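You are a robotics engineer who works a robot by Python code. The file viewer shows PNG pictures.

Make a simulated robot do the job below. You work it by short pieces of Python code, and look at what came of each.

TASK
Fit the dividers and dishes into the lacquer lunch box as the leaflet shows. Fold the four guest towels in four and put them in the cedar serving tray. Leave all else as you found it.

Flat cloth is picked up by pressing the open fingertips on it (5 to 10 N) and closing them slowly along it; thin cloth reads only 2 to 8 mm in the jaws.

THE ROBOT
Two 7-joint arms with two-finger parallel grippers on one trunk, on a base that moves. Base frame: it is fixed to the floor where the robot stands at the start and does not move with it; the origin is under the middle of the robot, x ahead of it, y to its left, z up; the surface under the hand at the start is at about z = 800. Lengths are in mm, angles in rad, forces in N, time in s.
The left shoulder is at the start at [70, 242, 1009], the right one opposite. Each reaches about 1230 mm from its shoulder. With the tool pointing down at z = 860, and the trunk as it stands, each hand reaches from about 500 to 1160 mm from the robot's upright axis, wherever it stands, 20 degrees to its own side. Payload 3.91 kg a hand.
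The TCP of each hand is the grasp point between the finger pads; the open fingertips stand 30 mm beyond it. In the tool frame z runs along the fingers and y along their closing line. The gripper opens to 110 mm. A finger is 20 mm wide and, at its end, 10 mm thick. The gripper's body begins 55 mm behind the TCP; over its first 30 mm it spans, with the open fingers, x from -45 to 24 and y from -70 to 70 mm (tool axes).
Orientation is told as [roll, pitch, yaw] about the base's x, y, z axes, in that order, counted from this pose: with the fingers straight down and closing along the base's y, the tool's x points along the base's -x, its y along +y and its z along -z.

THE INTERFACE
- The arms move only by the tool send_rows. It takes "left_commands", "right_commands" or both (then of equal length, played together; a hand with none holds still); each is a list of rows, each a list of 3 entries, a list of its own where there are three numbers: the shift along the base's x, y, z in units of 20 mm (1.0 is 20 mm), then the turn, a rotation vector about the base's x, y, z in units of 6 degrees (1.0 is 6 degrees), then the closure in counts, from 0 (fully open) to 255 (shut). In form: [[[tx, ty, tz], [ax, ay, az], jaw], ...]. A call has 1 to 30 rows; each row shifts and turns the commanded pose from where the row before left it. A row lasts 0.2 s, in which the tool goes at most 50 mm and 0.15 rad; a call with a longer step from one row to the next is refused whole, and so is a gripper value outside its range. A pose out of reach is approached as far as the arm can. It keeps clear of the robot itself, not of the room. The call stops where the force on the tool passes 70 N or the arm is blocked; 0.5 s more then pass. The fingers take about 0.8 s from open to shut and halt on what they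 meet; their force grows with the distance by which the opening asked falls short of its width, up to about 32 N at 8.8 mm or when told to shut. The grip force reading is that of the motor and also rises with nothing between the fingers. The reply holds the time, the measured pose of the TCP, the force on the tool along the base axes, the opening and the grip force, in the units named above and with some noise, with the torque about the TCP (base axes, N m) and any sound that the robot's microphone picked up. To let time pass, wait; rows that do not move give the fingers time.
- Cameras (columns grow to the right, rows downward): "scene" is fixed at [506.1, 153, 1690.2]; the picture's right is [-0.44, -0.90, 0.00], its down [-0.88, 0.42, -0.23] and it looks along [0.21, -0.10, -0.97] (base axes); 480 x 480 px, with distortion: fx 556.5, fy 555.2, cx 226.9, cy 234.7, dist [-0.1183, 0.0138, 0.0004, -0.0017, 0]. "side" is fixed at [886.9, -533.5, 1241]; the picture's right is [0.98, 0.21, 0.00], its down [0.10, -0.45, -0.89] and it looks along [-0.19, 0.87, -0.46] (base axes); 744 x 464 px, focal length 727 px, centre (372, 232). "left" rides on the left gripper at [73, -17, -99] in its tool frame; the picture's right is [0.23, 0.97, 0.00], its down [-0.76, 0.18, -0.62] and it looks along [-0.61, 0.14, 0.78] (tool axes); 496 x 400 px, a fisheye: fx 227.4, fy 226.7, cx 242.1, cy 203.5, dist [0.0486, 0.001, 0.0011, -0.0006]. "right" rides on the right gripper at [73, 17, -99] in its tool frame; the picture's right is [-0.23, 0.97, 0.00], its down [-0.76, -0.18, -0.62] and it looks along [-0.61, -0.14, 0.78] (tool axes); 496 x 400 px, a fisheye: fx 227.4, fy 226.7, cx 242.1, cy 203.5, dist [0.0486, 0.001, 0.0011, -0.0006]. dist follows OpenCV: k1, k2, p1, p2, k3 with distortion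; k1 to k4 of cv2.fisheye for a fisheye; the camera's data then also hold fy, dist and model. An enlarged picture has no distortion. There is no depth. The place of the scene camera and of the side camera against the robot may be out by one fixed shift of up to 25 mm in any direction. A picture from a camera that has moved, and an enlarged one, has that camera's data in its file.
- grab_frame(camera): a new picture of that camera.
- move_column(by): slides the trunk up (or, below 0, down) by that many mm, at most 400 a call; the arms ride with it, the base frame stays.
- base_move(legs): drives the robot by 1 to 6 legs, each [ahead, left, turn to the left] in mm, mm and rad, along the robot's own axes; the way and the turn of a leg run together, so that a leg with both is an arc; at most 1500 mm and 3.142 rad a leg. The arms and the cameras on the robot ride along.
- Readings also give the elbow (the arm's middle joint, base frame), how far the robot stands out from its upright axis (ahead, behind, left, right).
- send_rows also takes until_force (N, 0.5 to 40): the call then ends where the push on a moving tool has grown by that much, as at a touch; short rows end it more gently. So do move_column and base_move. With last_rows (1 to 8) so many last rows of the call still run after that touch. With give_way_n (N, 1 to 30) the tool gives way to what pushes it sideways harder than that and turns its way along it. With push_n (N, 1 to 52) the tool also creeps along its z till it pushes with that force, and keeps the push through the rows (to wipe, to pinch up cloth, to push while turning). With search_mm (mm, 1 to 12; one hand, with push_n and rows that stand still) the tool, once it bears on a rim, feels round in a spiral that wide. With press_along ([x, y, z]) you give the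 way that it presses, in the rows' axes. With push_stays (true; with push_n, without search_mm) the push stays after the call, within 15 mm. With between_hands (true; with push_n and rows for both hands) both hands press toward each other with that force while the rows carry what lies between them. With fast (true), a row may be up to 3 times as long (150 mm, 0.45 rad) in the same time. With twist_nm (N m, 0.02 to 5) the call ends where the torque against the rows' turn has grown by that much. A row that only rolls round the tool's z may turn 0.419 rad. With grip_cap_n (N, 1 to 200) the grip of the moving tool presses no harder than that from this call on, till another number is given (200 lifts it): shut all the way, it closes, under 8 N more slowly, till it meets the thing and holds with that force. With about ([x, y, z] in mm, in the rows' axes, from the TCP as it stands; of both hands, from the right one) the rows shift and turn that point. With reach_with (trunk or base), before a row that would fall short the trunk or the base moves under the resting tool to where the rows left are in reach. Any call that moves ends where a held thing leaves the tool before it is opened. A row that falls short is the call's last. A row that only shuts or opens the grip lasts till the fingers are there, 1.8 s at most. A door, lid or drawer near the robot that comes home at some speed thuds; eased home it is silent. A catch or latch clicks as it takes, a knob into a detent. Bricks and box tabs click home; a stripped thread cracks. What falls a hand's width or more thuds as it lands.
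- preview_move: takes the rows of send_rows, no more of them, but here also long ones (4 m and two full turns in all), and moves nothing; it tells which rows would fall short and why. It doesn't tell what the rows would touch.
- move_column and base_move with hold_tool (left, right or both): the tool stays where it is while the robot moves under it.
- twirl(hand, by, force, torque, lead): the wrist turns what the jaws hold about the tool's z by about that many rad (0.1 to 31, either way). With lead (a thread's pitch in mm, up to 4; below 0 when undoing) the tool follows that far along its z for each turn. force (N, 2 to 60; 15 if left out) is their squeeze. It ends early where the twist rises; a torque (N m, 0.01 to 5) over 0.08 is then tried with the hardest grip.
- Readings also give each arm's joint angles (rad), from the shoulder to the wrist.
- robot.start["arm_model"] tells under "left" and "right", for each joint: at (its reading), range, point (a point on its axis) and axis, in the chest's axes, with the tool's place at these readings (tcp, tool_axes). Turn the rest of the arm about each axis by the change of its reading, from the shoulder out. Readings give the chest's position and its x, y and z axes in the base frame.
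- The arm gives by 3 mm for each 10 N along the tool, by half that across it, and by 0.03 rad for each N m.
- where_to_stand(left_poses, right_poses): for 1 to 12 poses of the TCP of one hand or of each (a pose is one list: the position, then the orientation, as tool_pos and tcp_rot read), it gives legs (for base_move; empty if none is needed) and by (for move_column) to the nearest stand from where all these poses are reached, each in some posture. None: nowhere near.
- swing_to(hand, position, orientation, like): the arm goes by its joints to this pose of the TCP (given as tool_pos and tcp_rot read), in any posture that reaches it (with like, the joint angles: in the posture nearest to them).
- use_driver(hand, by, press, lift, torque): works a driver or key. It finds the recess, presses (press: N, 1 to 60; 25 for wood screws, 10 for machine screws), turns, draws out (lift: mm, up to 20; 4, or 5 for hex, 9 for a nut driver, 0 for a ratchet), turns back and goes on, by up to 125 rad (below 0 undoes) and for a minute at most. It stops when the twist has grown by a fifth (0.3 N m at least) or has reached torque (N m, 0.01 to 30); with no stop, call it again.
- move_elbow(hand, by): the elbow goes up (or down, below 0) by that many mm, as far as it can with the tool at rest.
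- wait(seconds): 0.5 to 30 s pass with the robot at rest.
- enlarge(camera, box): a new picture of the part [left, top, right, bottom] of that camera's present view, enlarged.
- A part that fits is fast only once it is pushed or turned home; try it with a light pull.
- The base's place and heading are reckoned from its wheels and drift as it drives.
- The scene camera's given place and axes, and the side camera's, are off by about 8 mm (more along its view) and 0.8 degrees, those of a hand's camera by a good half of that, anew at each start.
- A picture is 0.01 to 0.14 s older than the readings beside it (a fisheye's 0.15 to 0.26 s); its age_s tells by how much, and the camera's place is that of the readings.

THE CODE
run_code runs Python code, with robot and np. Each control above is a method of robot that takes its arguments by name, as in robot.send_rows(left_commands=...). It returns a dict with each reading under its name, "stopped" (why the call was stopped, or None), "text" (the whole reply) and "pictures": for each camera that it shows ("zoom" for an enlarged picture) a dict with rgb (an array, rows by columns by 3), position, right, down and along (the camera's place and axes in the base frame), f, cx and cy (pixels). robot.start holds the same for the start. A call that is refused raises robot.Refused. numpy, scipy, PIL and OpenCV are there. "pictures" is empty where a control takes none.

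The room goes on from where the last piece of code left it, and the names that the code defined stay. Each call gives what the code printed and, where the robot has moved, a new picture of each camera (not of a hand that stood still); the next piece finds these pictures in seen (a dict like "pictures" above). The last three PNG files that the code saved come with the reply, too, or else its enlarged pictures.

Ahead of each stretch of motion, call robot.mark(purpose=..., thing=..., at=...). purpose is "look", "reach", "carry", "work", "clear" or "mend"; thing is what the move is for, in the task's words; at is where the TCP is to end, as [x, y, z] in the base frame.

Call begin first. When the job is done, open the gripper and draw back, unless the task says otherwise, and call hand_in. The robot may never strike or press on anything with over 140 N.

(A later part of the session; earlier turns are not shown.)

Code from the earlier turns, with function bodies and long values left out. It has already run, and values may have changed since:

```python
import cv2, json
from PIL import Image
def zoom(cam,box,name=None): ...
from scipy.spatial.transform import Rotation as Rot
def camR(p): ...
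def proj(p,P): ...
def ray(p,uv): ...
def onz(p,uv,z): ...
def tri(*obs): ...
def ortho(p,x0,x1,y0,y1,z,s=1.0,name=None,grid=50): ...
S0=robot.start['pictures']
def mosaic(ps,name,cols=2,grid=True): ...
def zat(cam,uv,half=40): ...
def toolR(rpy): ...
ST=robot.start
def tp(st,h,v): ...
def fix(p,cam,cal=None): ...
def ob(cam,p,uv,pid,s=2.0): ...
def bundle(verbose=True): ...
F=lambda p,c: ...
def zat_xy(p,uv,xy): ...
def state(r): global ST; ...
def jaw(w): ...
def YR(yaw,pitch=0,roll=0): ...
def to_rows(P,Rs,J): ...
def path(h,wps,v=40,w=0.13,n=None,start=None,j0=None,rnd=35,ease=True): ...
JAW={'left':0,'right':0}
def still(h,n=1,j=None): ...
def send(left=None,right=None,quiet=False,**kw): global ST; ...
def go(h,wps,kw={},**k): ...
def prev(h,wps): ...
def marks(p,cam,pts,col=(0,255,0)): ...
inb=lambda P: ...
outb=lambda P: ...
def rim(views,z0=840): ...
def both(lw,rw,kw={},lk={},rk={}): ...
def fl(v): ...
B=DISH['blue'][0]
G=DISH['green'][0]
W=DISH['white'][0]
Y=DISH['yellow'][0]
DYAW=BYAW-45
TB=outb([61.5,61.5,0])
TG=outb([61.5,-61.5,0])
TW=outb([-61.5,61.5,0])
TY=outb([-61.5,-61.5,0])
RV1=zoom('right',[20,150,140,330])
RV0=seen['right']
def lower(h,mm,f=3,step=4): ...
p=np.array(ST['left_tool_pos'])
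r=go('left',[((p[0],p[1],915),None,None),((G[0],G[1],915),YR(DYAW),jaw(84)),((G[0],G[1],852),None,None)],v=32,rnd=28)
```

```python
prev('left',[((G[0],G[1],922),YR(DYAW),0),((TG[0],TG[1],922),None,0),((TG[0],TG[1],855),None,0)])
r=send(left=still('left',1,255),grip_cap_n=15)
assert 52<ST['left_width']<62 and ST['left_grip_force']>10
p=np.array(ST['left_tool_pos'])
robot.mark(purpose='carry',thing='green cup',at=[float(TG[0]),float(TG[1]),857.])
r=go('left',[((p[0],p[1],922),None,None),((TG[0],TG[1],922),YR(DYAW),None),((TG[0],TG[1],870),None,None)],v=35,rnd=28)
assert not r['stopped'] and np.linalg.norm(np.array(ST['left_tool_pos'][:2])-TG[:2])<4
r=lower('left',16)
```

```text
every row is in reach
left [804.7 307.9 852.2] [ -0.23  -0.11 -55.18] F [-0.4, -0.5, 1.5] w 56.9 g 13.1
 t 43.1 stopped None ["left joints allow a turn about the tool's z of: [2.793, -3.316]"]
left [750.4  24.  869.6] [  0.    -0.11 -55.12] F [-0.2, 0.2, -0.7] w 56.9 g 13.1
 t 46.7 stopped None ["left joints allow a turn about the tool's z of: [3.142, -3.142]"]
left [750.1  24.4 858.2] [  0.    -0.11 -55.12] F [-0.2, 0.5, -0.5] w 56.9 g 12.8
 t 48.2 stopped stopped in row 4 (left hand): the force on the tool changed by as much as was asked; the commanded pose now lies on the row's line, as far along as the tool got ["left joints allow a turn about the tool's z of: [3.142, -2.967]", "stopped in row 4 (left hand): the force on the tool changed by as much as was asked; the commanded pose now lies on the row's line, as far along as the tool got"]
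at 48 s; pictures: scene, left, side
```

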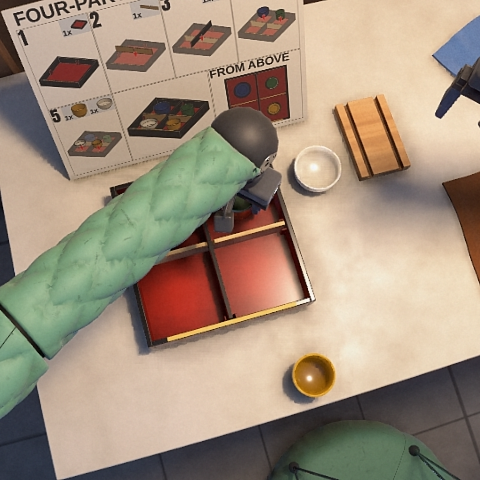

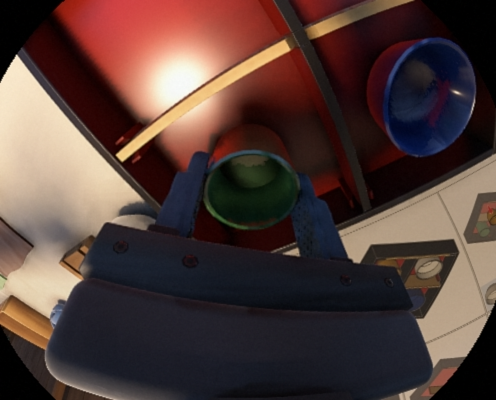

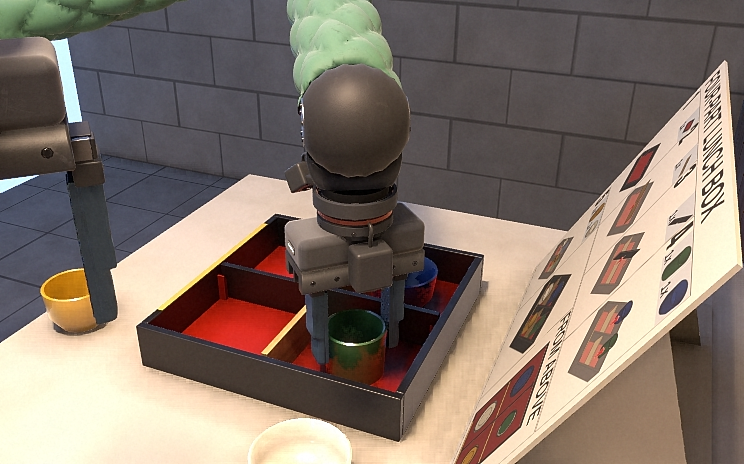

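```python
p=np.array(ST['left_tool_pos'])
robot.mark(purpose='clear',thing='green cup',at=[580.,380.,1070.])
send(left=still('left',1,jaw(76)),quiet=True)
L=path('left',[((p[0],p[1],925),None,None),((580,380,1070),YR(0),jaw(76))],v=42)
R=still('right',4)+path('right',[((W[0],W[1],925),YR(DYAW),jaw(100)),((W[0],W[1],841),None,None)],v=28,rnd=25)
n=max(len(L),len(R)); L+=[[[0,0,0],[0,0,0],L[-1][2]]]*(n-len(L)); R+=[[[0,0,0],[0,0,0],R[-1][2]]]*(n-len(R))
print(n,robot.preview_move(left_commands=L,right_commands=R)['text'])
robot.mark(purpose='reach',thing='white dish',at=[float(W[0]),float(W[1]),841.])
r=send(left=L,right=R)
```

```text
16 every row is in reach
left [ 579.9  380.1 1070.9] [-0.11 -0.4  -0.4 ] F [0.0, -0.1, 0.0] w 76.0 g 0.0
right [ 741.5 -119.5  840.9] [  0.    -0.29 -55.18] F [-0.2, 0.2, 0.0] w 100.1 g 0.2
 t 53.3 stopped None ["left joints allow a turn about the tool's z of: [3.84, -2.094]", "right joints allow a turn about the tool's z of: [4.014, -1.92]"]
at 53 s; pictures: scene, right, left, side
```

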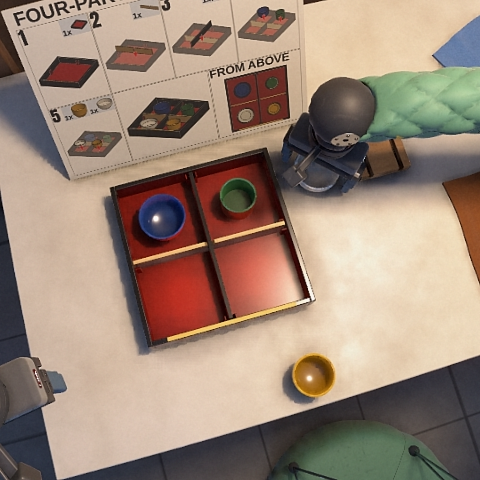

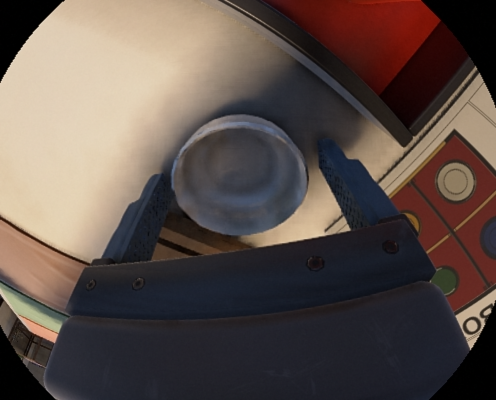

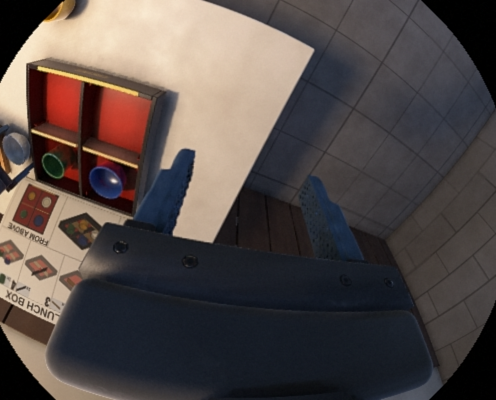

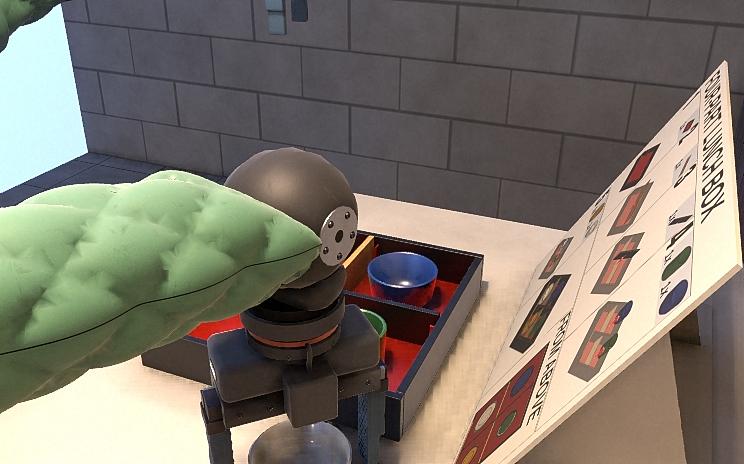

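```python
prev('right',[((W[0],W[1],915),YR(DYAW),0),((TW[0],TW[1],915),None,0),((TW[0],TW[1],845),None,0)])
r=send(right=still('right',1,255),grip_cap_n=15)
assert 70<ST['right_width']<81 and ST['right_grip_force']>10
p=np.array(ST['right_tool_pos'])
robot.mark(purpose='carry',thing='white dish',at=[float(TW[0]),float(TW[1]),847.])
r=go('right',[((p[0],p[1],917),None,None),((TW[0],TW[1],915),YR(DYAW),None),((TW[0],TW[1],859),None,None)],v=35,rnd=28)
assert not r['stopped'] and np.linalg.norm(np.array(ST['right_tool_pos'][:2])-TW[:2])<4
r=lower('right',16)
```

```text
every row is in reach
right [ 741.4 -118.9  841.7] [ -0.11  -0.23 -55.18] F [-0.4, 0.2, 1.0] w 76.7 g 15.4
 t 55.4 stopped None ["right joints allow a turn about the tool's z of: [4.014, -1.92]"]
right [650.9 167.9 858.9] [  0.     0.29 -55.18] F [0.0, 0.1, -0.8] w 76.7 g 15.9
 t 58.6 stopped None ["right joints allow a turn about the tool's z of: [4.189, -2.269]"]
right [651.7 167.4 847.7] [  0.     0.29 -55.29] F [-0.3, 0.2, -0.7] w 76.7 g 15.8
 t 60.0 stopped stopped in row 4 (right hand): the force on the tool changed by as much as was asked; the commanded pose now lies on the row's line, as far along as the tool got ["right joints allow a turn about the tool's z of: [4.189, -2.269]", "stopped in row 4 (right hand): the force on the tool changed by as much as was asked; the commanded pose now lies on the row's line, as far along as the tool got"]
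at 60 s; pictures: scene, right, side
```

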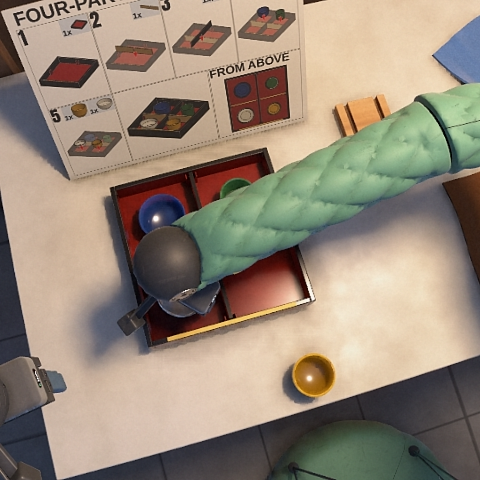

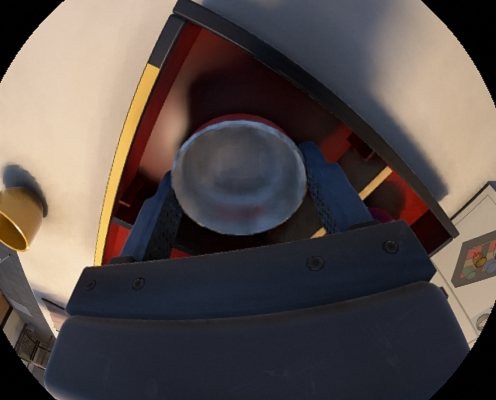

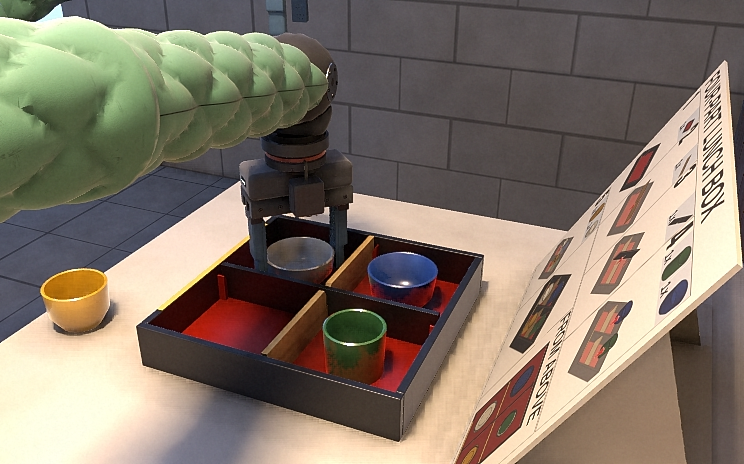

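```python
p=np.array(ST['right_tool_pos'])
robot.mark(purpose='clear',thing='white dish',at=[float(p[0]),float(p[1]),915.])
send(right=still('right',1,jaw(91)),quiet=True)
wp=[((p[0],p[1],915),None,None),((Y[0],Y[1],915),YR(DYAW),jaw(90)),((Y[0],Y[1],850),None,None)]
prev('right',wp)
robot.mark(purpose='reach',thing='yellow dish',at=[float(Y[0]),float(Y[1]),850.])
r=go('right',wp,v=32,rnd=28)
```

```text
every row is in reach
right [450.8  43.4 850.9] [  0.11   0.17 -55.29] F [0.0, 0.2, 0.4] w 90.7 g 0.0
 t 63.6 stopped None ["right joints allow a turn about the tool's z of: [4.538, -2.618]"]
at 64 s; pictures: scene, right, side
```

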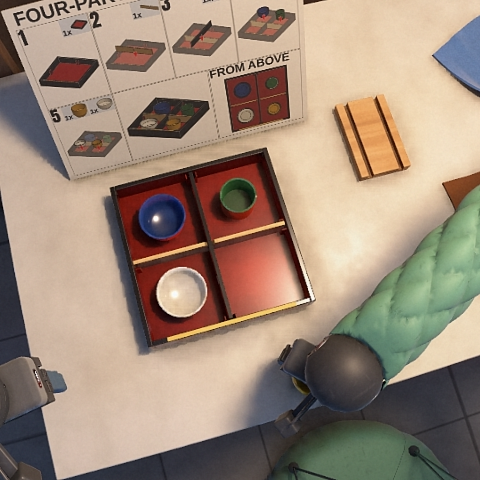

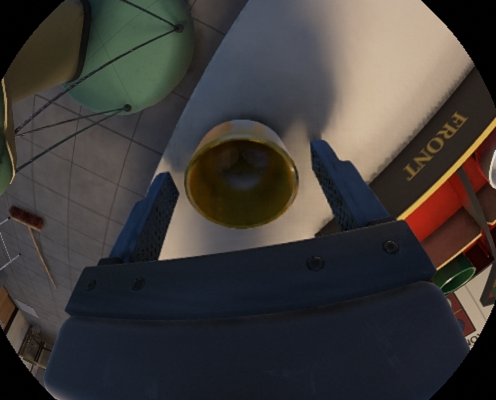

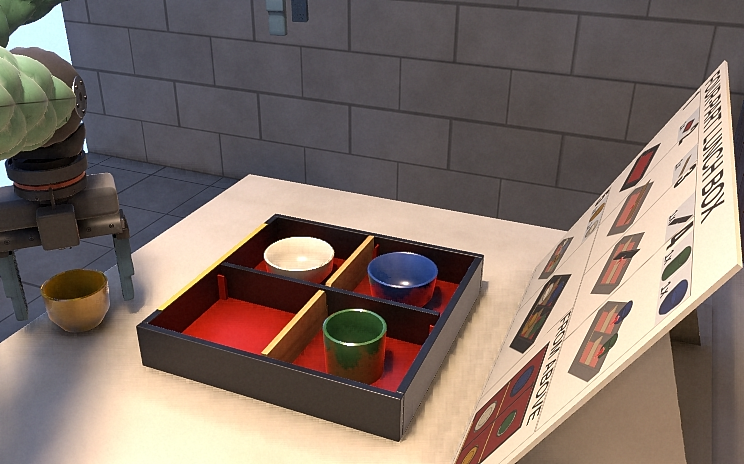

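```python
FLOOR=[zoom('right',[0,150,110,340]),seen['right']]
r=send(right=still('right',1,255),grip_cap_n=15)
assert 57<ST['right_width']<68 and ST['right_grip_force']>10
p=np.array(ST['right_tool_pos'])
robot.mark(purpose='carry',thing='yellow dish',at=[float(TY[0]),float(TY[1]),857.])
r=go('right',[((p[0],p[1],922),None,None),((TY[0],TY[1],922),YR(DYAW),None),((TY[0],TY[1],868),None,None)],v=35,rnd=28)
assert not r['stopped'] and np.linalg.norm(np.array(ST['right_tool_pos'][:2])-TY[:2])<4
r=lower('right',16)
Image.fromarray(FLOOR[0]['rgb']).save('a.png')
ortho(fix(FLOOR[1],'right'),-1000,800,-2500,500,0,0.3,'b.png',250)
ortho(fix(RV1,'right'),-1000,800,-2500,500,0,0.3,'c.png',250);
```

```text
right [451.   43.8 850.5] [  0.11  -0.17 -55.29] F [0.2, -0.2, 1.1] w 62.3 g 15.2
 t 65.6 stopped None ["right joints allow a turn about the tool's z of: [4.538, -2.618]"]
right [629.7  45.9 868.3] [  0.17   0.17 -55.81] F [-0.3, -0.1, -0.7] w 62.3 g 15.5
 t 68.1 stopped None ["right joints allow a turn about the tool's z of: [4.189, -2.269]"]
right [630.1  46.5 856.6] [  0.17   0.17 -55.81] F [-0.1, 0.2, -0.8] w 62.3 g 15.2
 t 69.5 stopped stopped in row 4 (right hand): the force on the tool changed by as much as was asked; the commanded pose now lies on the row's line, as far along as the tool got ["right joints allow a turn about the tool's z of: [4.189, -2.269]", "stopped in row 4 (right hand): the force on the tool changed by as much as was asked; the commanded pose now lies on the row's line, as far along as the tool got"]
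at 70 s; pictures: scene, right, side, a.png, b.png, c.png
```

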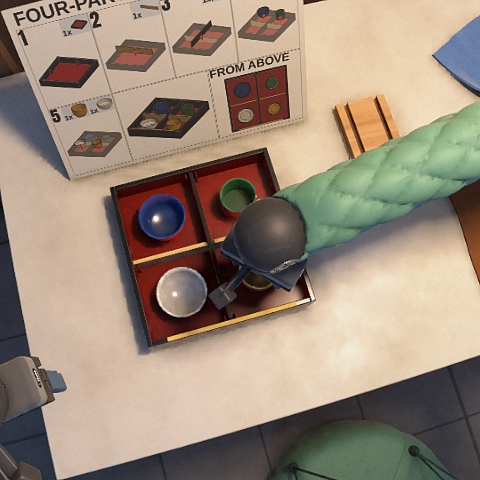

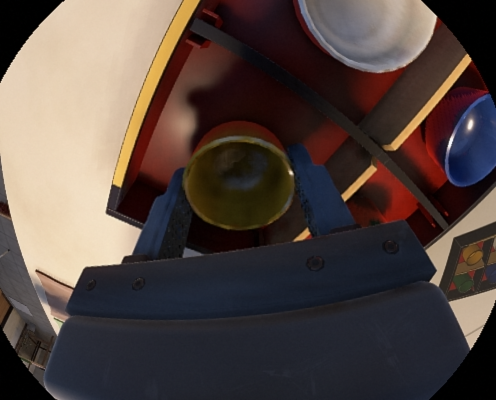

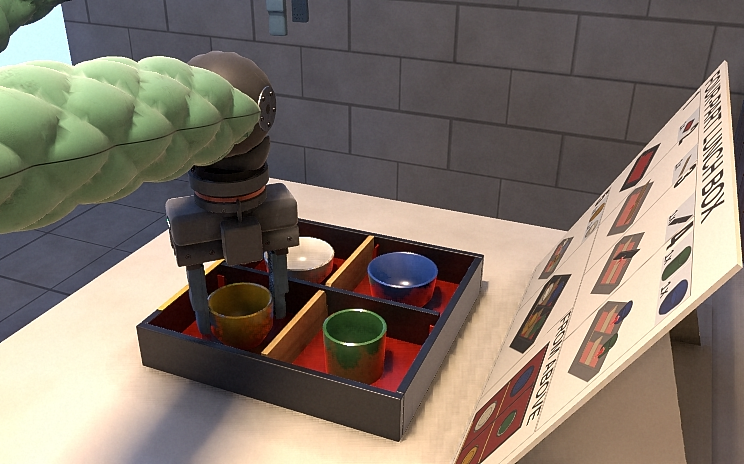

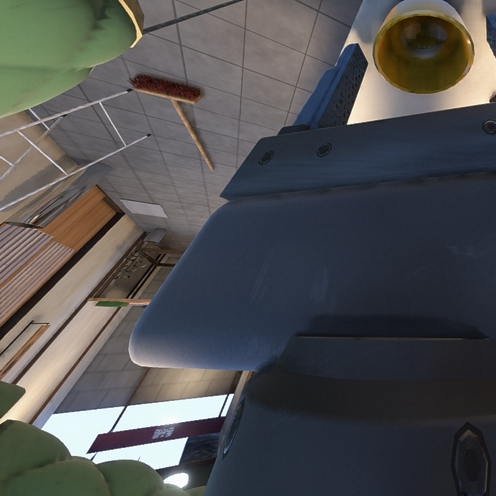

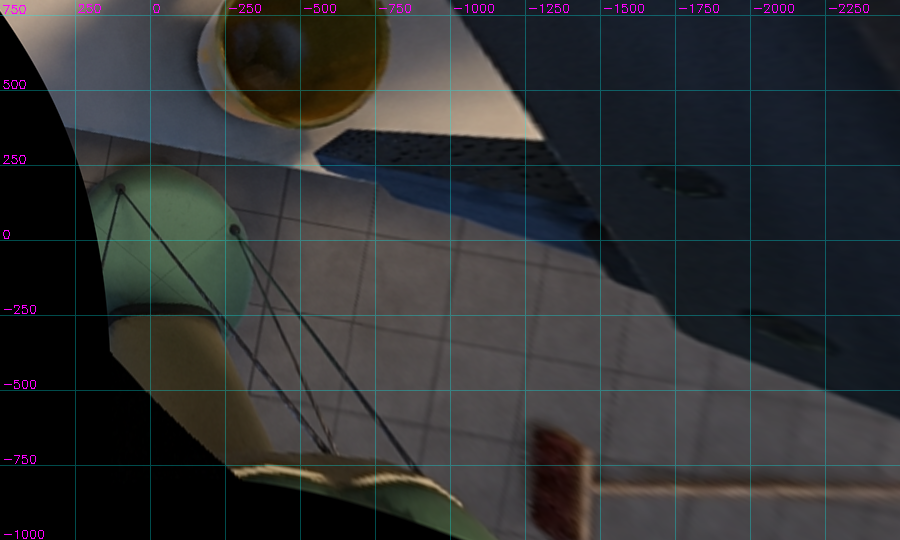

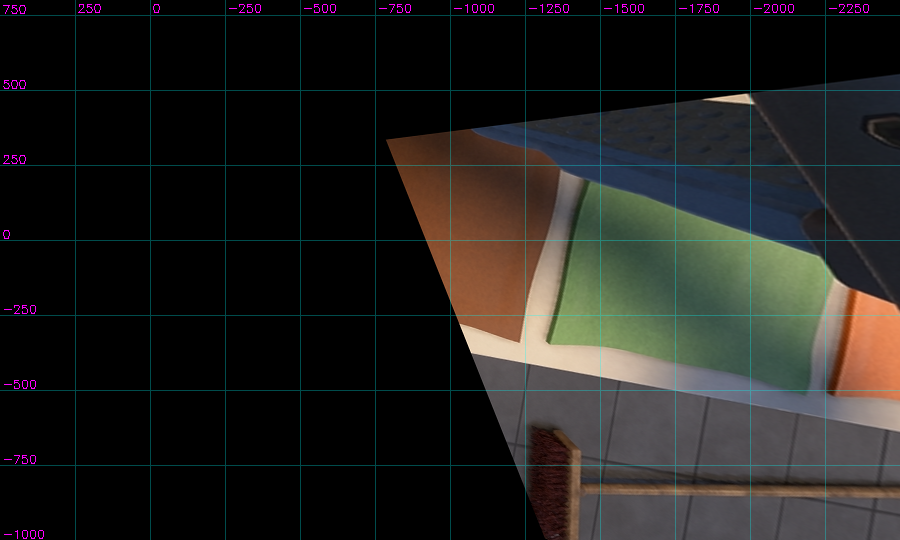

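```python
p=np.array(ST['right_tool_pos'])
robot.mark(purpose='clear',thing='yellow dish',at=[580.,-200.,1090.])
send(right=still('right',1,jaw(80)),quiet=True)
r=go('right',[((p[0],p[1],925),None,None),((580,-200,1090),YR(0),None)],v=42)
zoom('scene',[90,40,330,360],'a.png'); zoom('side',[130,200,500,460],'b.png')
ps=fix(S0['scene'],'scene')
e=onz(ps,[(57,479),(479,354),(0,160)],800); print(e); d=e[0]-e[1]; TYAW=np.degrees(np.arctan2(d[1],d[0]))-90; print(TYAW)
RT=YR(TYAW).as_matrix(); print(e@RT)
print(onz(fix(RV0,'right'),[(84,42),(225,115),(60,165),(62,176),(61,245)],803)@RT)
print(onz(fix(RV1,'right'),[(263,74),(258,218),(263,229),(262,315),(246,312)],803)@RT)
```

```text
right [ 580.3 -200.8 1090.8] [0.   0.11 0.23] F [-0.2, 0.0, 0.1] w 80.3 g 0.0
 t 72.6 stopped None ["right joints allow a turn about the tool's z of: [5.236, -1.222]"]
[[ 479.02  459.17  800.  ]
 [ 356.28 -216.54  800.  ]
 [1002.87  355.86  800.  ]]
-10.294603696598983
[[ 389.25  537.39  800.  ]
 [ 389.25 -149.38  800.  ]
 [ 923.13  529.35  800.  ]]
[[ 414.12 -186.6   803.  ]
 [ 674.96 -193.11  803.  ]
 [ 410.75 -446.22  803.  ]
 [ 417.87 -474.34  803.  ]
 [ 413.06 -763.18  803.  ]]
[[  414.01  -475.32   803.  ]
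 [  408.91  -743.29   803.  ]
 [  414.69  -767.8    803.  ]
 [  413.86 -1056.31   803.  ]
 [  390.09 -1058.32   803.  ]]
at 73 s; pictures: scene, right, side, a.png, b.png
```

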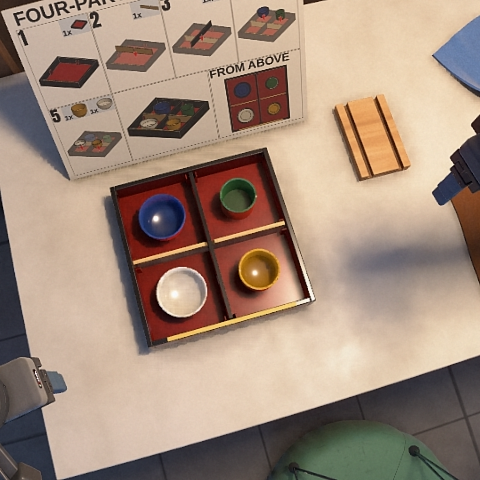

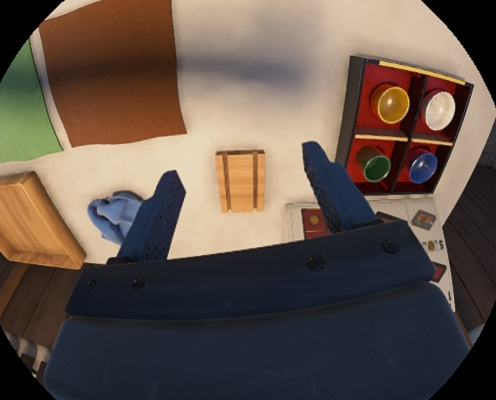

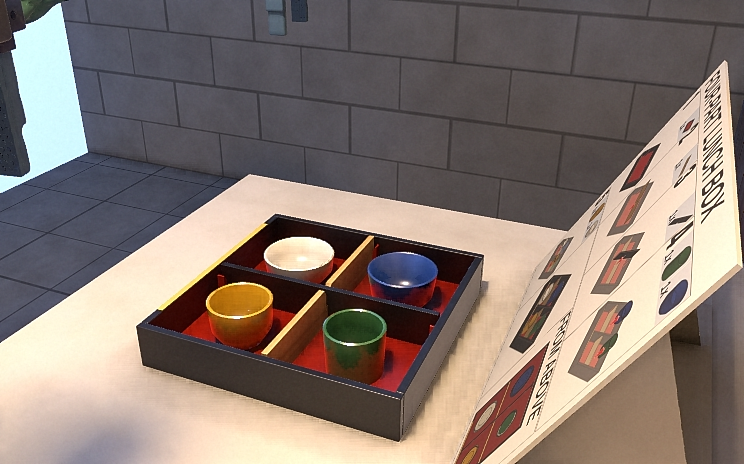

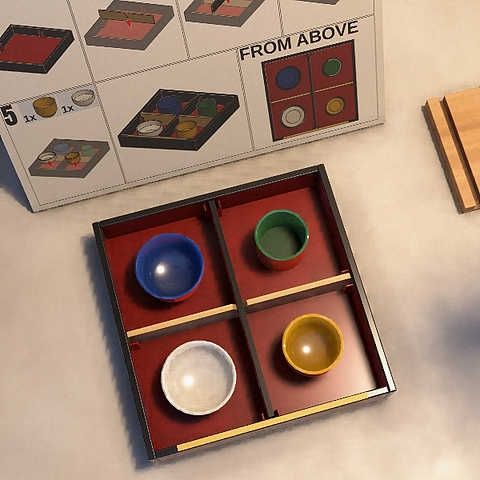

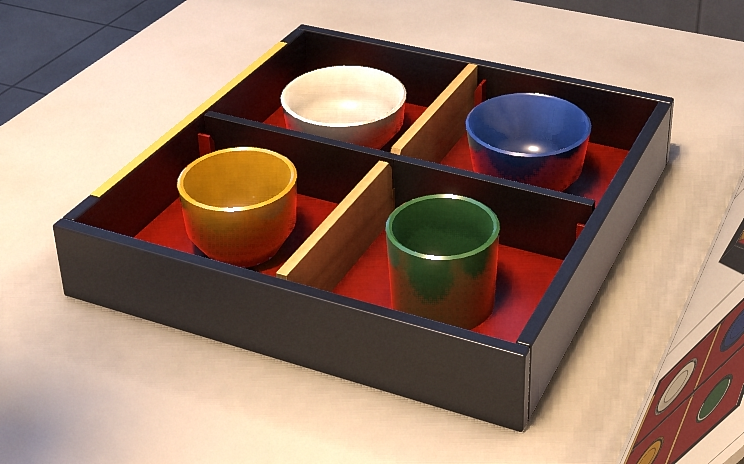

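```python
RV2=seen['right']
x,y,th=ST['robot x, y, heading']; tgt=RT@np.array([-70,-590,0.]); dth=np.radians(TYAW)-th
dw=Rot.from_euler('z',-th).as_matrix()[:2,:2]@(tgt[:2]-[x,y])
V=np.array([[np.sin(dth)/dth,-(1-np.cos(dth))/dth],[(1-np.cos(dth))/dth,np.sin(dth)/dth]]); d=np.linalg.solve(V,dw); print(tgt,d,dth)
robot.mark(purpose='reach',thing='guest towels',at=fl(RT@np.array([510,-790,1090.])))
r=robot.base_move(legs=[[float(d[0]),float(d[1]),float(dth)]]); ST={**ST,**r}; print(r['text'])
```

```text
[-174.31 -567.99    0.  ] [-119.53 -581.29] -0.18267472969363163
clock: 76.1
left_tool_pos: [467.3, -303.4, 1070.1]
left_tcp_rot: [-0.004, -0.007, -0.192]
left_force: [-0.1, 0.1, -0.2]
left_torque: [-0.01, -0.02, 0.0]
left_width: 76.0
left_grip_force: 0.0
left_joint angles: [2.361, 1.213, -1.937, 2.11, 1.983, -1.751, 0.88]
left_elbow: [194.0, 109.0, 1157.0]
right_tool_pos: [360.8, -874.2, 1090.5]
right_tcp_rot: [0.0, 0.002, -0.18]
right_force: [-0.1, 0.0, -0.1]
right_torque: [0.0, -0.02, -0.01]
right_width: 80.3
right_grip_force: 0.1
right_joint angles: [2.032, 0.925, -1.518, 2.121, -1.112, 1.772, -1.897]
right_elbow: [88.0, -1284.0, 1168.0]
trunk travel left (down, up): [-453.0, 487.0]
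robot x, y, heading: [-170.9, -572.1, -0.178]
stands out: [640.0, 270.0, 830.0, 730.0]
chest position: [-165.3, -571.2, 1007.5]
chest axes: [[0.9829, -0.1838, -0.0074], [0.1838, 0.983, -0.0017], [0.0076, 0.0003, 1.0]]
at 76 s; pictures: scene, right, left, side
```

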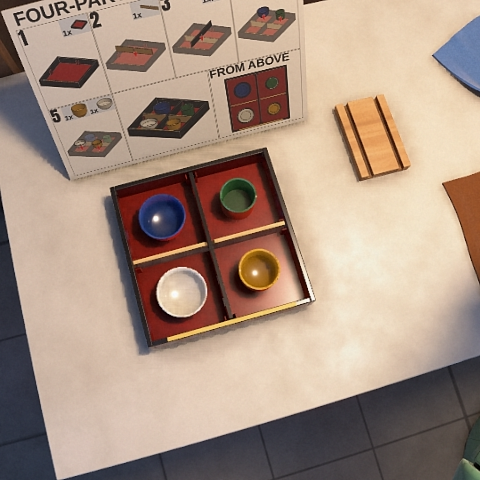

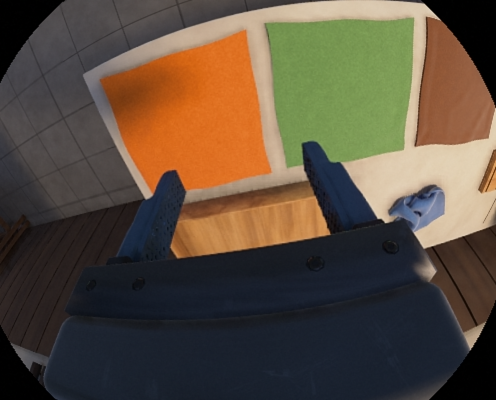

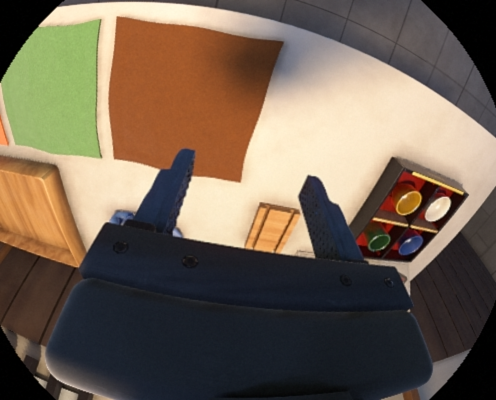

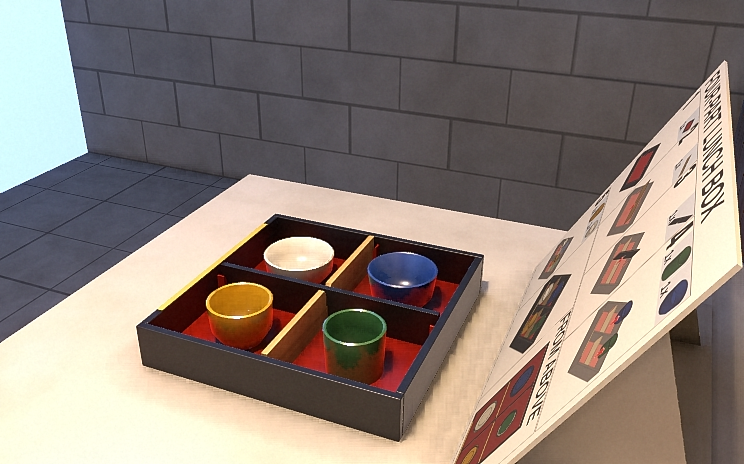

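```python
def T(u,v,z): return RT@np.array([u,v,z],float)
def iT(P): return np.array(P,float)@RT
def tf(p,cam):
    q=fix(p,cam)
    for k in ['position','right','down','along']: q[k]=np.array(q[k])@RT
    return q
A0=dict(seen)
ortho(tf(A0['right'],'right'),350,1100,-1150,-150,803,1,'a.png',50)
ortho(tf(A0['left'],'left'),350,1100,-1000,0,803,1,'b.png',50)
Zk=[zat('right',(418,207),40),zoom('right',[160,160,360,270]),zoom('left',[0,140,110,280]),zat('scene',(450,60),40)]
mosaic(Zk,'c.png')
print(iT(ST['left_tool_pos']),iT(ST['right_tool_pos']))
```

```text
[ 514.  -215.  1070.1] [ 511.22 -795.65 1090.5 ]
at 76 s; pictures: a.png, b.png, c.png
```

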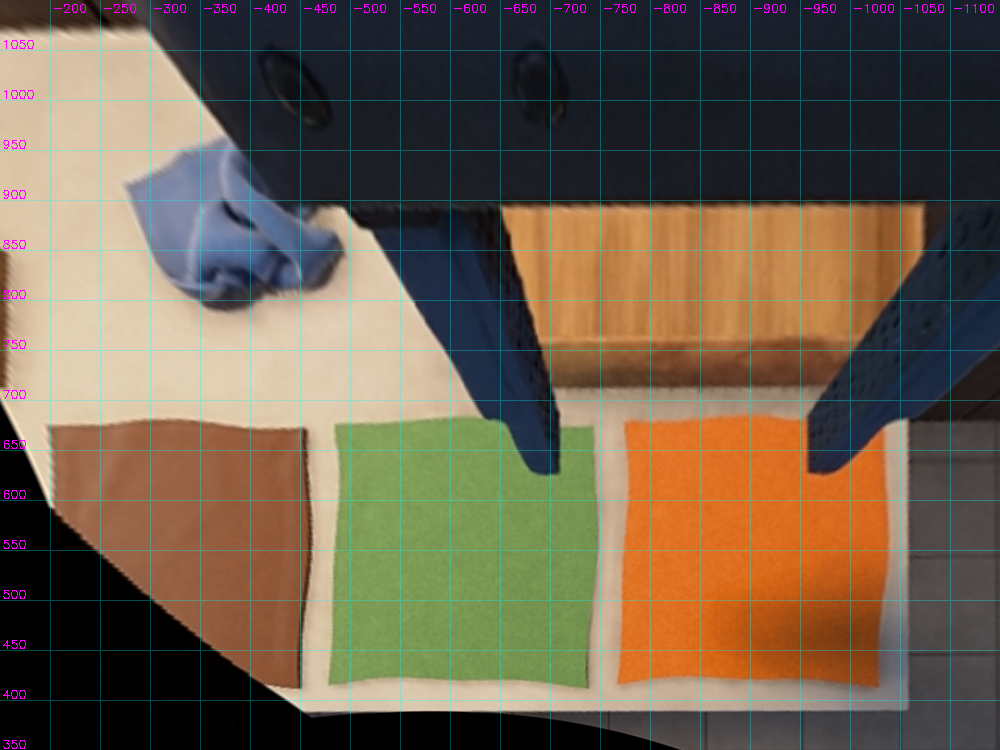

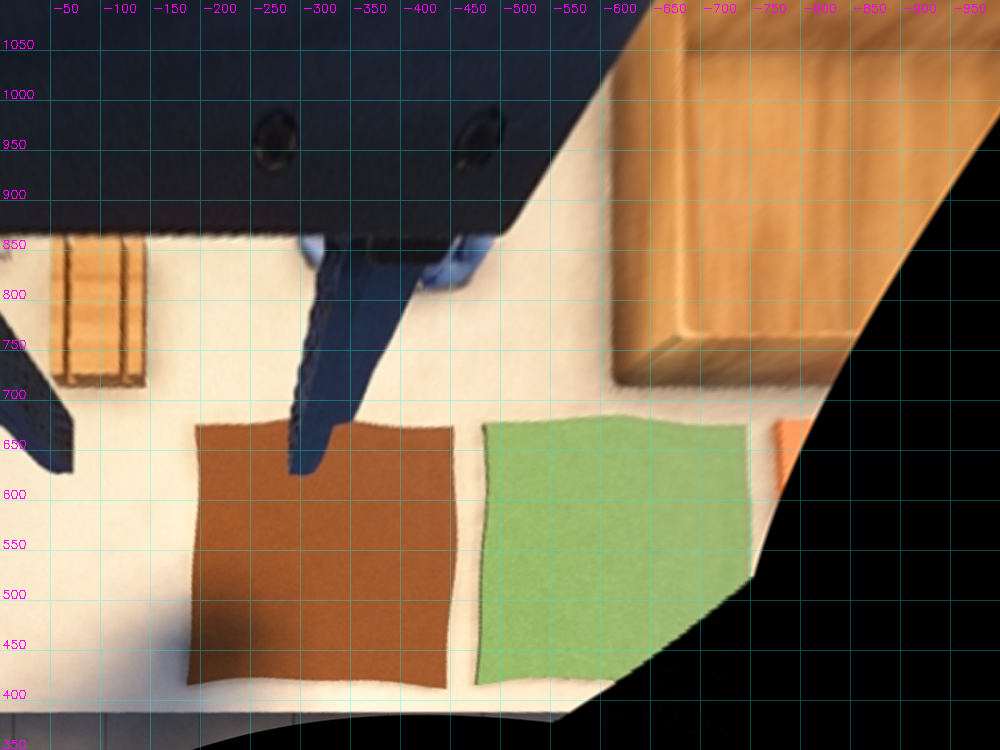

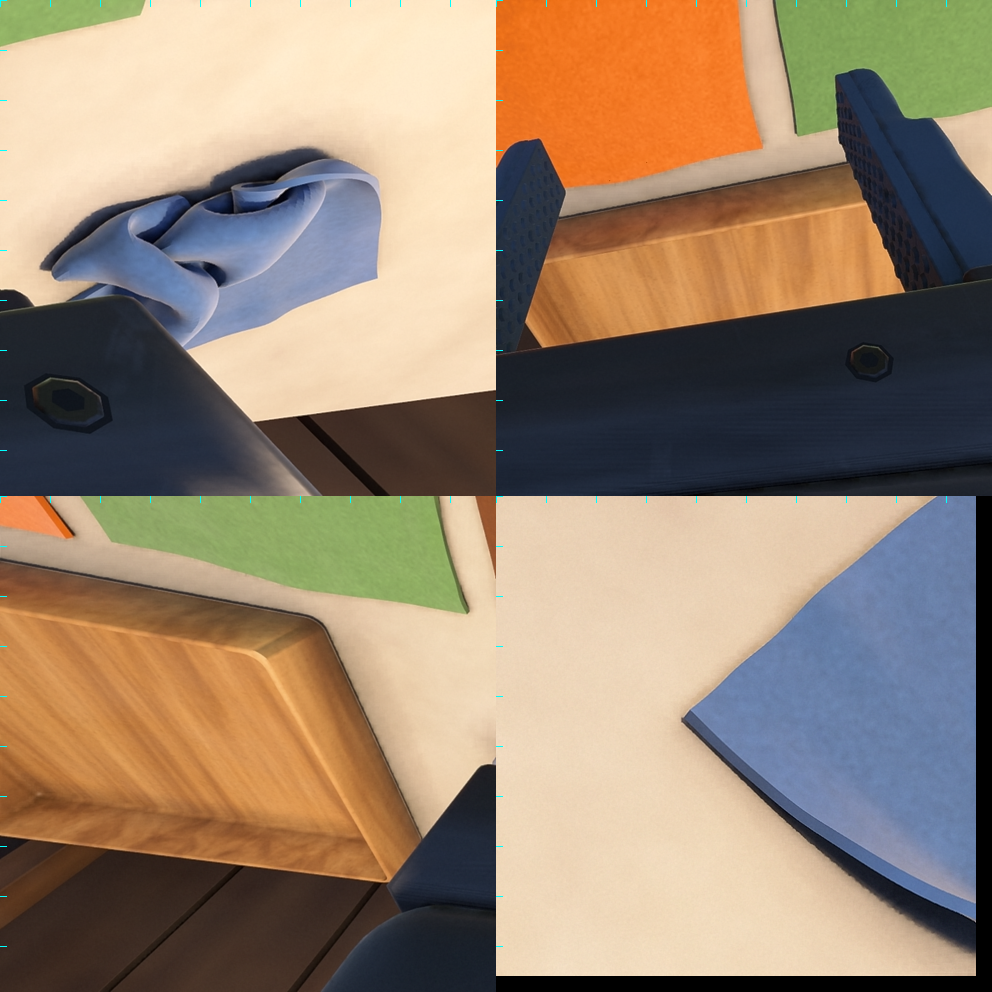

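```python
def HR(psi,tu=0,tv=0):
    """hand yaw psi in table frame; tu: fingers point toward +u by tu deg; tv: toward +v"""
    return YR(TYAW)*Rot.from_euler('y',-tu,degrees=True)*Rot.from_euler('x',tv,degrees=True)*YR(psi)
def tipw(u,v,z,R,j=None):
    return (T(u,v,z)-30*R.apply([0,0,-1.]),R,j)
def tip(h): return iT(tp(ST,h,(0,0,30)))
def outline(p,cam,seed,z=803,box=None,s=2,tol=14):
    u0,v0=seed; b=box or (u0-180,u0+180,v0-180,v0+180)
    im=ortho(tf(p,cam),*b,z,s,None,0); lab=cv2.cvtColor(cv2.GaussianBlur(im,(5,5),0),cv2.COLOR_RGB2LAB).astype(float)
    r,c=int((b[1]-u0)*s),int((b[3]-v0)*s); ab=lab[...,1:]-128; ref=ab[r-10:r+10,c-10:c+10].mean((0,1))
    m=(np.linalg.norm(ab-ref,axis=2)<tol).astype(np.uint8); n,l=cv2.connectedComponents(cv2.morphologyEx(m,cv2.MORPH_OPEN,np.ones((5,5)))); m=(l==l[r,c]).astype(np.uint8)
    cn=max(cv2.findContours(m,cv2.RETR_EXTERNAL,cv2.CHAIN_APPROX_NONE)[0],key=len)[:,0]; P=np.c_[b[1]-cn[:,1]/s,b[3]-cn[:,0]/s]
    cs={k:P[np.argmax(P@np.array(d))] for k,d in dict(NL=(-1,1),NR=(-1,-1),FL=(1,1),FR=(1,-1)).items()}
    return cs,P
for nm,cam,sd in [('green','right',(545,-610)),('green','left',(545,-610)),('orange','right',(560,-880)),('brown','left',(545,-330))]:
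    cs,P=outline(A0[cam],cam,sd,tol=18); m=P[np.abs(P[:,0]-545)<6]; print(nm,cam,cs,'mid v',m[:,1].min(),m[:,1].max())
def prev2(lw,rw):
    a={}
    for h,wps in (('left',lw),('right',rw)):
        P=[np.array(ST[h+'_tool_pos'],float)]+[np.array(w[0]) for w in wps]; Rs=[Rot.from_euler('xyz',ST[h+'_tcp_rot'])]+[w[1] for w in wps]
        a[h+'_commands']=to_rows(P,Rs,[JAW[h]]*len(P))
    print(robot.preview_move(**a)['text'])
def plan(v): return [tipw(545,v,870,HR(-90)),tipw(545,v,804,HR(-90)),tipw(620,v,950,HR(-90)),tipw(490,v,815,HR(-90,20)),tipw(480,v,900,HR(-90,20))]
prev2(plan(-509),plan(-724))
prev2(plan(-509)+plan(-797),plan(-724)+plan(-1012))
prev2(plan(-509)+plan(-218),plan(-724)+plan(-432))
```

```text
green right {'NL': array([ 418., -478.]), 'NR': array([ 413., -736.]), 'FL': array([ 675.5, -486. ]), 'FR': array([ 672. , -742.5])} mid v -747.0 -483.0
green left {'NL': array([ 416. , -476.5]), 'NR': array([ 521. , -750.5]), 'FL': array([ 676.5, -486. ]), 'FR': array([ 673. , -744.5])} mid v -750.0 -481.0
orange right {'NL': array([ 419. , -768.5]), 'NR': array([ 424. , -979.5]), 'FL': array([ 677., -777.]), 'FR': array([  664.5, -1031.5])} mid v -1036.0 -773.5
brown left {'NL': array([ 426., -242.]), 'NR': array([ 412.5, -445. ]), 'FL': array([ 674.5, -196. ]), 'FR': array([ 672.5, -452. ])} mid v -456.5 -193.0
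every row is in reach
every row is in reach
every row is in reach
at 76 s; pictures: scene, side
```

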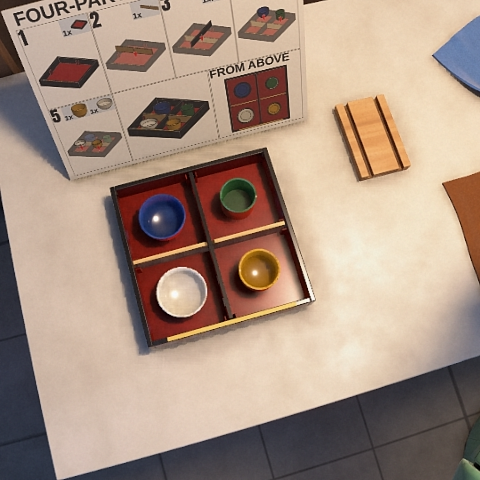

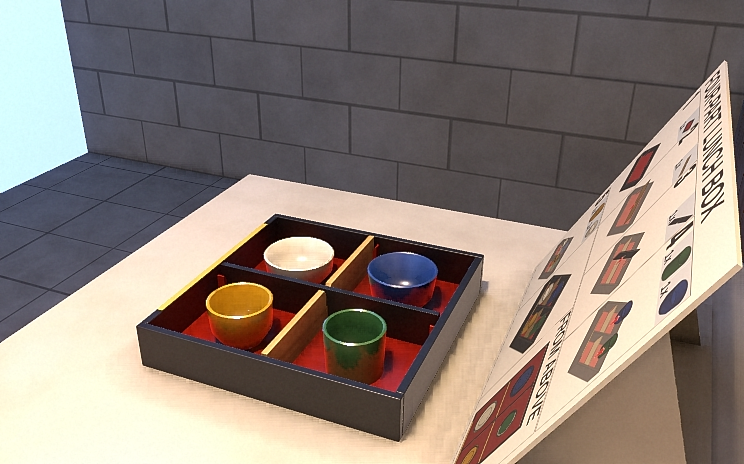

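```python
def sync(lw,rw,kw={},**k):
    n=max(len(path('left',lw,**k)),len(path('right',rw,**k)))
    return send(left=path('left',lw,n=n,**k),right=path('right',rw,n=n,**k),**kw)
def tips():
    for h in['left','right']: print(' tip',h,tip(h))
gl=(547,-508);gr=(544,-722)
robot.mark(purpose='reach',thing='green guest towel',at=fl(T(*gl,834)))
r=sync([tipw(*gl,860,HR(-90),jaw(50)),tipw(*gl,808,HR(-90))],[tipw(*gr,860,HR(-90),jaw(50)),tipw(*gr,808,HR(-90))],kw=dict(grip_cap_n=200),v=40,rnd=35); tips()
```

```text
left [ 446.2 -598.6  838.9] [   0.4    -0.11 -100.1 ] F [0.0, -0.1, 0.1] w 51.8 g 0.0
right [ 405.1 -808.5  837.6] [  -0.11   -0.29 -100.38] F [-0.1, 0.0, -0.2] w 52.2 g 0.0
 t 79.5 stopped None ["left joints allow a turn about the tool's z of: [2.793, -3.316]", "right joints allow a turn about the tool's z of: [3.316, -2.793]"]
 tip left [ 546.2  -509.28  808.9 ]
 tip right [ 543.01 -723.24  807.6 ]
at 79 s; pictures: scene, right, left, side
```

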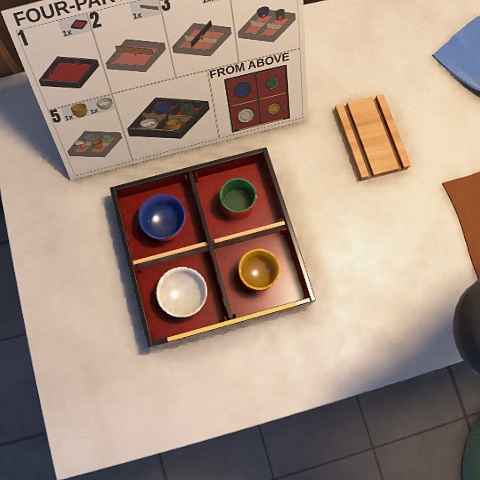

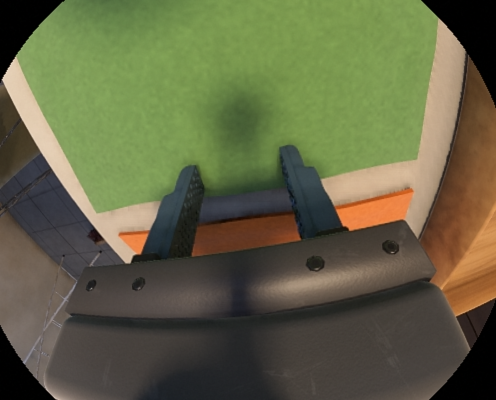

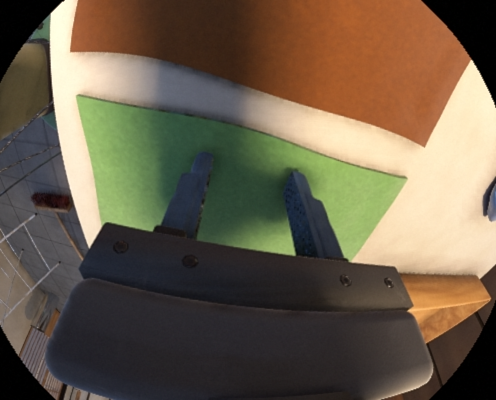

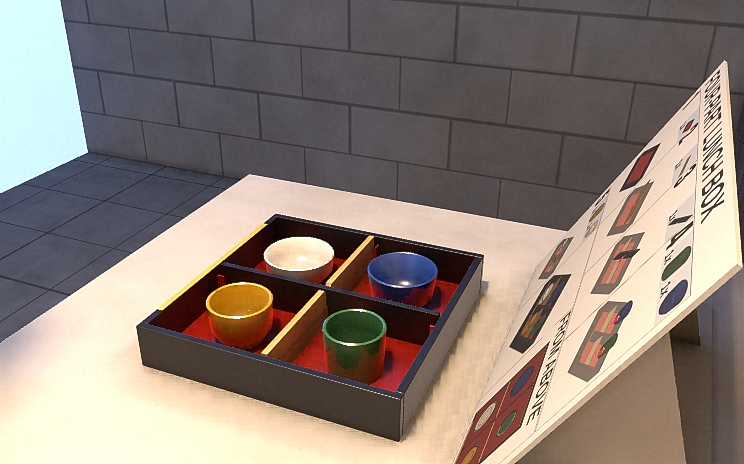

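```python
print('L corners',onz(tf(seen['left'],'left'),[(77,96),(406,179)],804),'R',onz(tf(seen['right'],'right'),[(96,212),(417,160)],804))
def pinch_rows(h,n0=4,n=8):
    j0=JAW[h]; return still(h,n0)+[[[0,0,0],[0,0,0],int(round(j0+(255-j0)*(k+1)/n))] for k in range(n)]+still(h,1,255)
robot.mark(purpose='work',thing='green guest towel',at=fl(T(*gl,833)))
r=send(left=pinch_rows('left'),right=pinch_rows('right'),push_n=7); tips()
mosaic([zat('left',(250,150),60),zat('right',(240,170),60)],'a.png')
```

```text
L corners [[ 418.56 -477.24  804.  ]
 [ 669.47 -483.27  804.  ]] R [[ 412.   -735.47  804.  ]
 [ 674.9  -742.4   804.  ]]
left [ 446.4 -598.8  834.2] [   0.     -0.29 -100.21] F [-1.1, -2.5, 6.9] w 5.4 g 23.4
right [ 405.8 -808.4  834.3] [   0.     -0.17 -100.38] F [-0.4, -0.1, 9.4] w 8.6 g 6.6
 t 87.1 stopped None ["left joints allow a turn about the tool's z of: [2.793, -3.142]", "right joints allow a turn about the tool's z of: [3.142, -2.793]"]
 tip left [ 546.23 -509.53  804.2 ]
 tip right [ 543.74 -722.96  804.3 ]
at 87 s; pictures: scene, right, left, side, a.png
```

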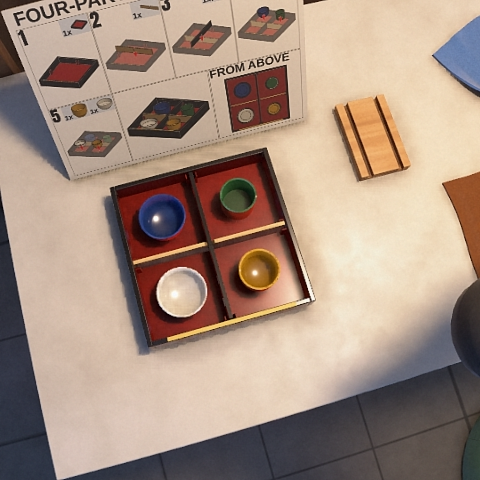

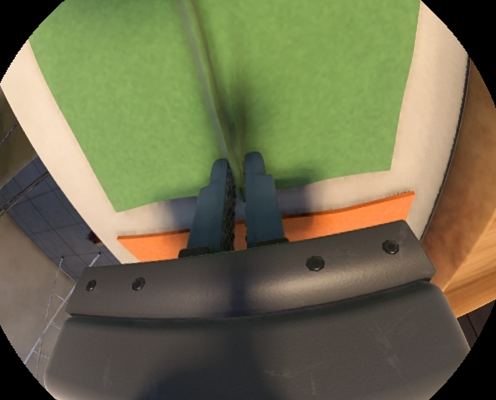

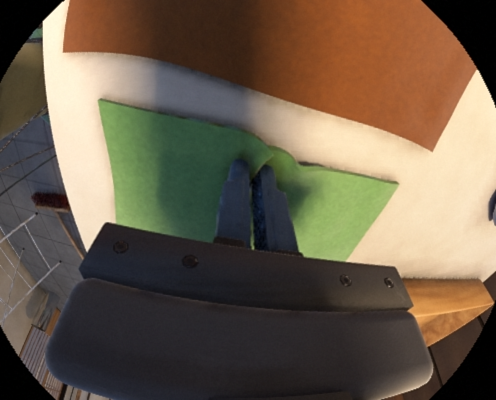

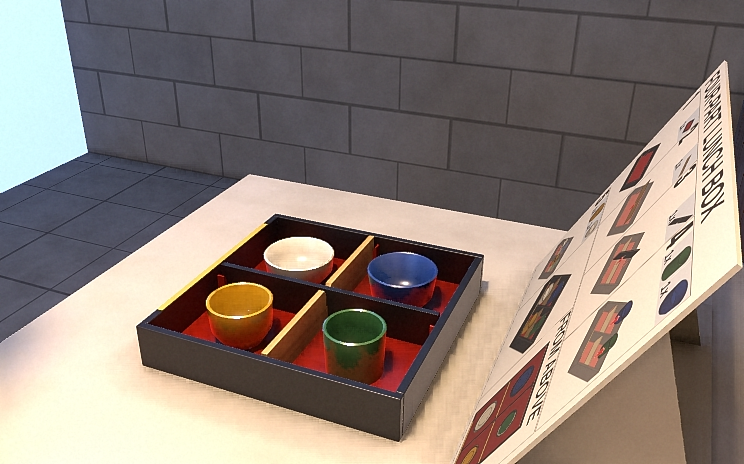

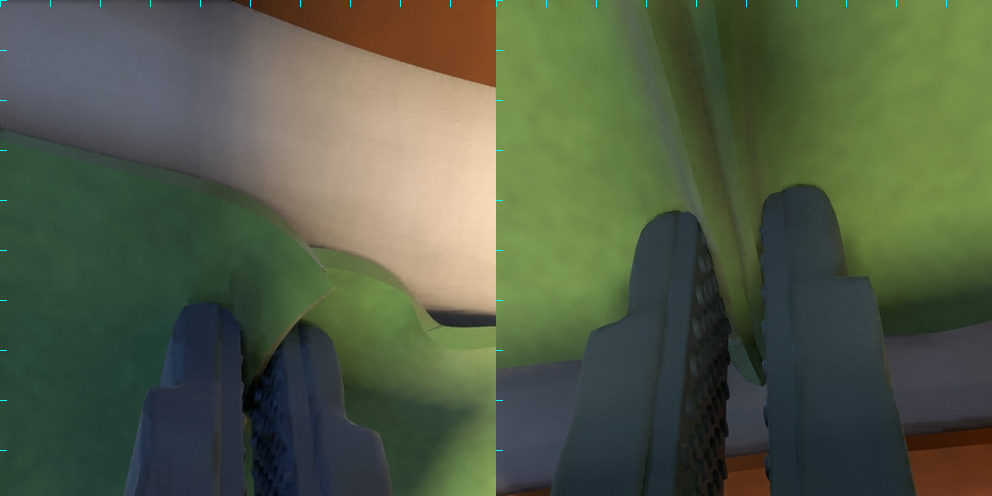

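```python
print('L corners',onz(tf(seen['left'],'left'),[(98,99),(399,183)],804),'R',onz(tf(seen['right'],'right'),[(115,212),(391,170)],804))
tl,tr=tip('left'),tip('right')
robot.mark(purpose='work',thing='green guest towel',at=fl(T(610,tl[1],960)))
r=sync([tipw(tl[0],tl[1],835,HR(-90)),tipw(560,tl[1],900,HR(-90)),tipw(610,tl[1],930,HR(-90))],[tipw(tr[0],tr[1],835,HR(-90)),tipw(560,tr[1],900,HR(-90)),tipw(610,tr[1],930,HR(-90))],v=16,rnd=30); tips()
mosaic([zat('left',(250,130),90),zat('right',(240,130),90)],'a.png')
```

```text
L corners [[ 438.68 -476.67  804.  ]
 [ 659.38 -486.78  804.  ]] R [[ 436.17 -736.61  804.  ]
 [ 650.27 -745.    804.  ]]
left [ 509.7 -609.8  957.7] [   0.      0.23 -100.21] F [-0.2, -0.6, -0.2] w 4.7 g 20.5
right [ 471.1 -819.9  957.2] [   0.     -0.17 -100.38] F [-0.2, 0.7, -0.4] w 8.6 g 6.1
 t 89.9 stopped None ["left joints allow a turn about the tool's z of: [2.618, -3.665]", "right joints allow a turn about the tool's z of: [3.665, -2.618]"]
 tip left [ 610.47 -508.78  927.7 ]
 tip right [ 610.04 -722.6   927.2 ]
at 91 s; pictures: scene, right, left, side, a.png
```

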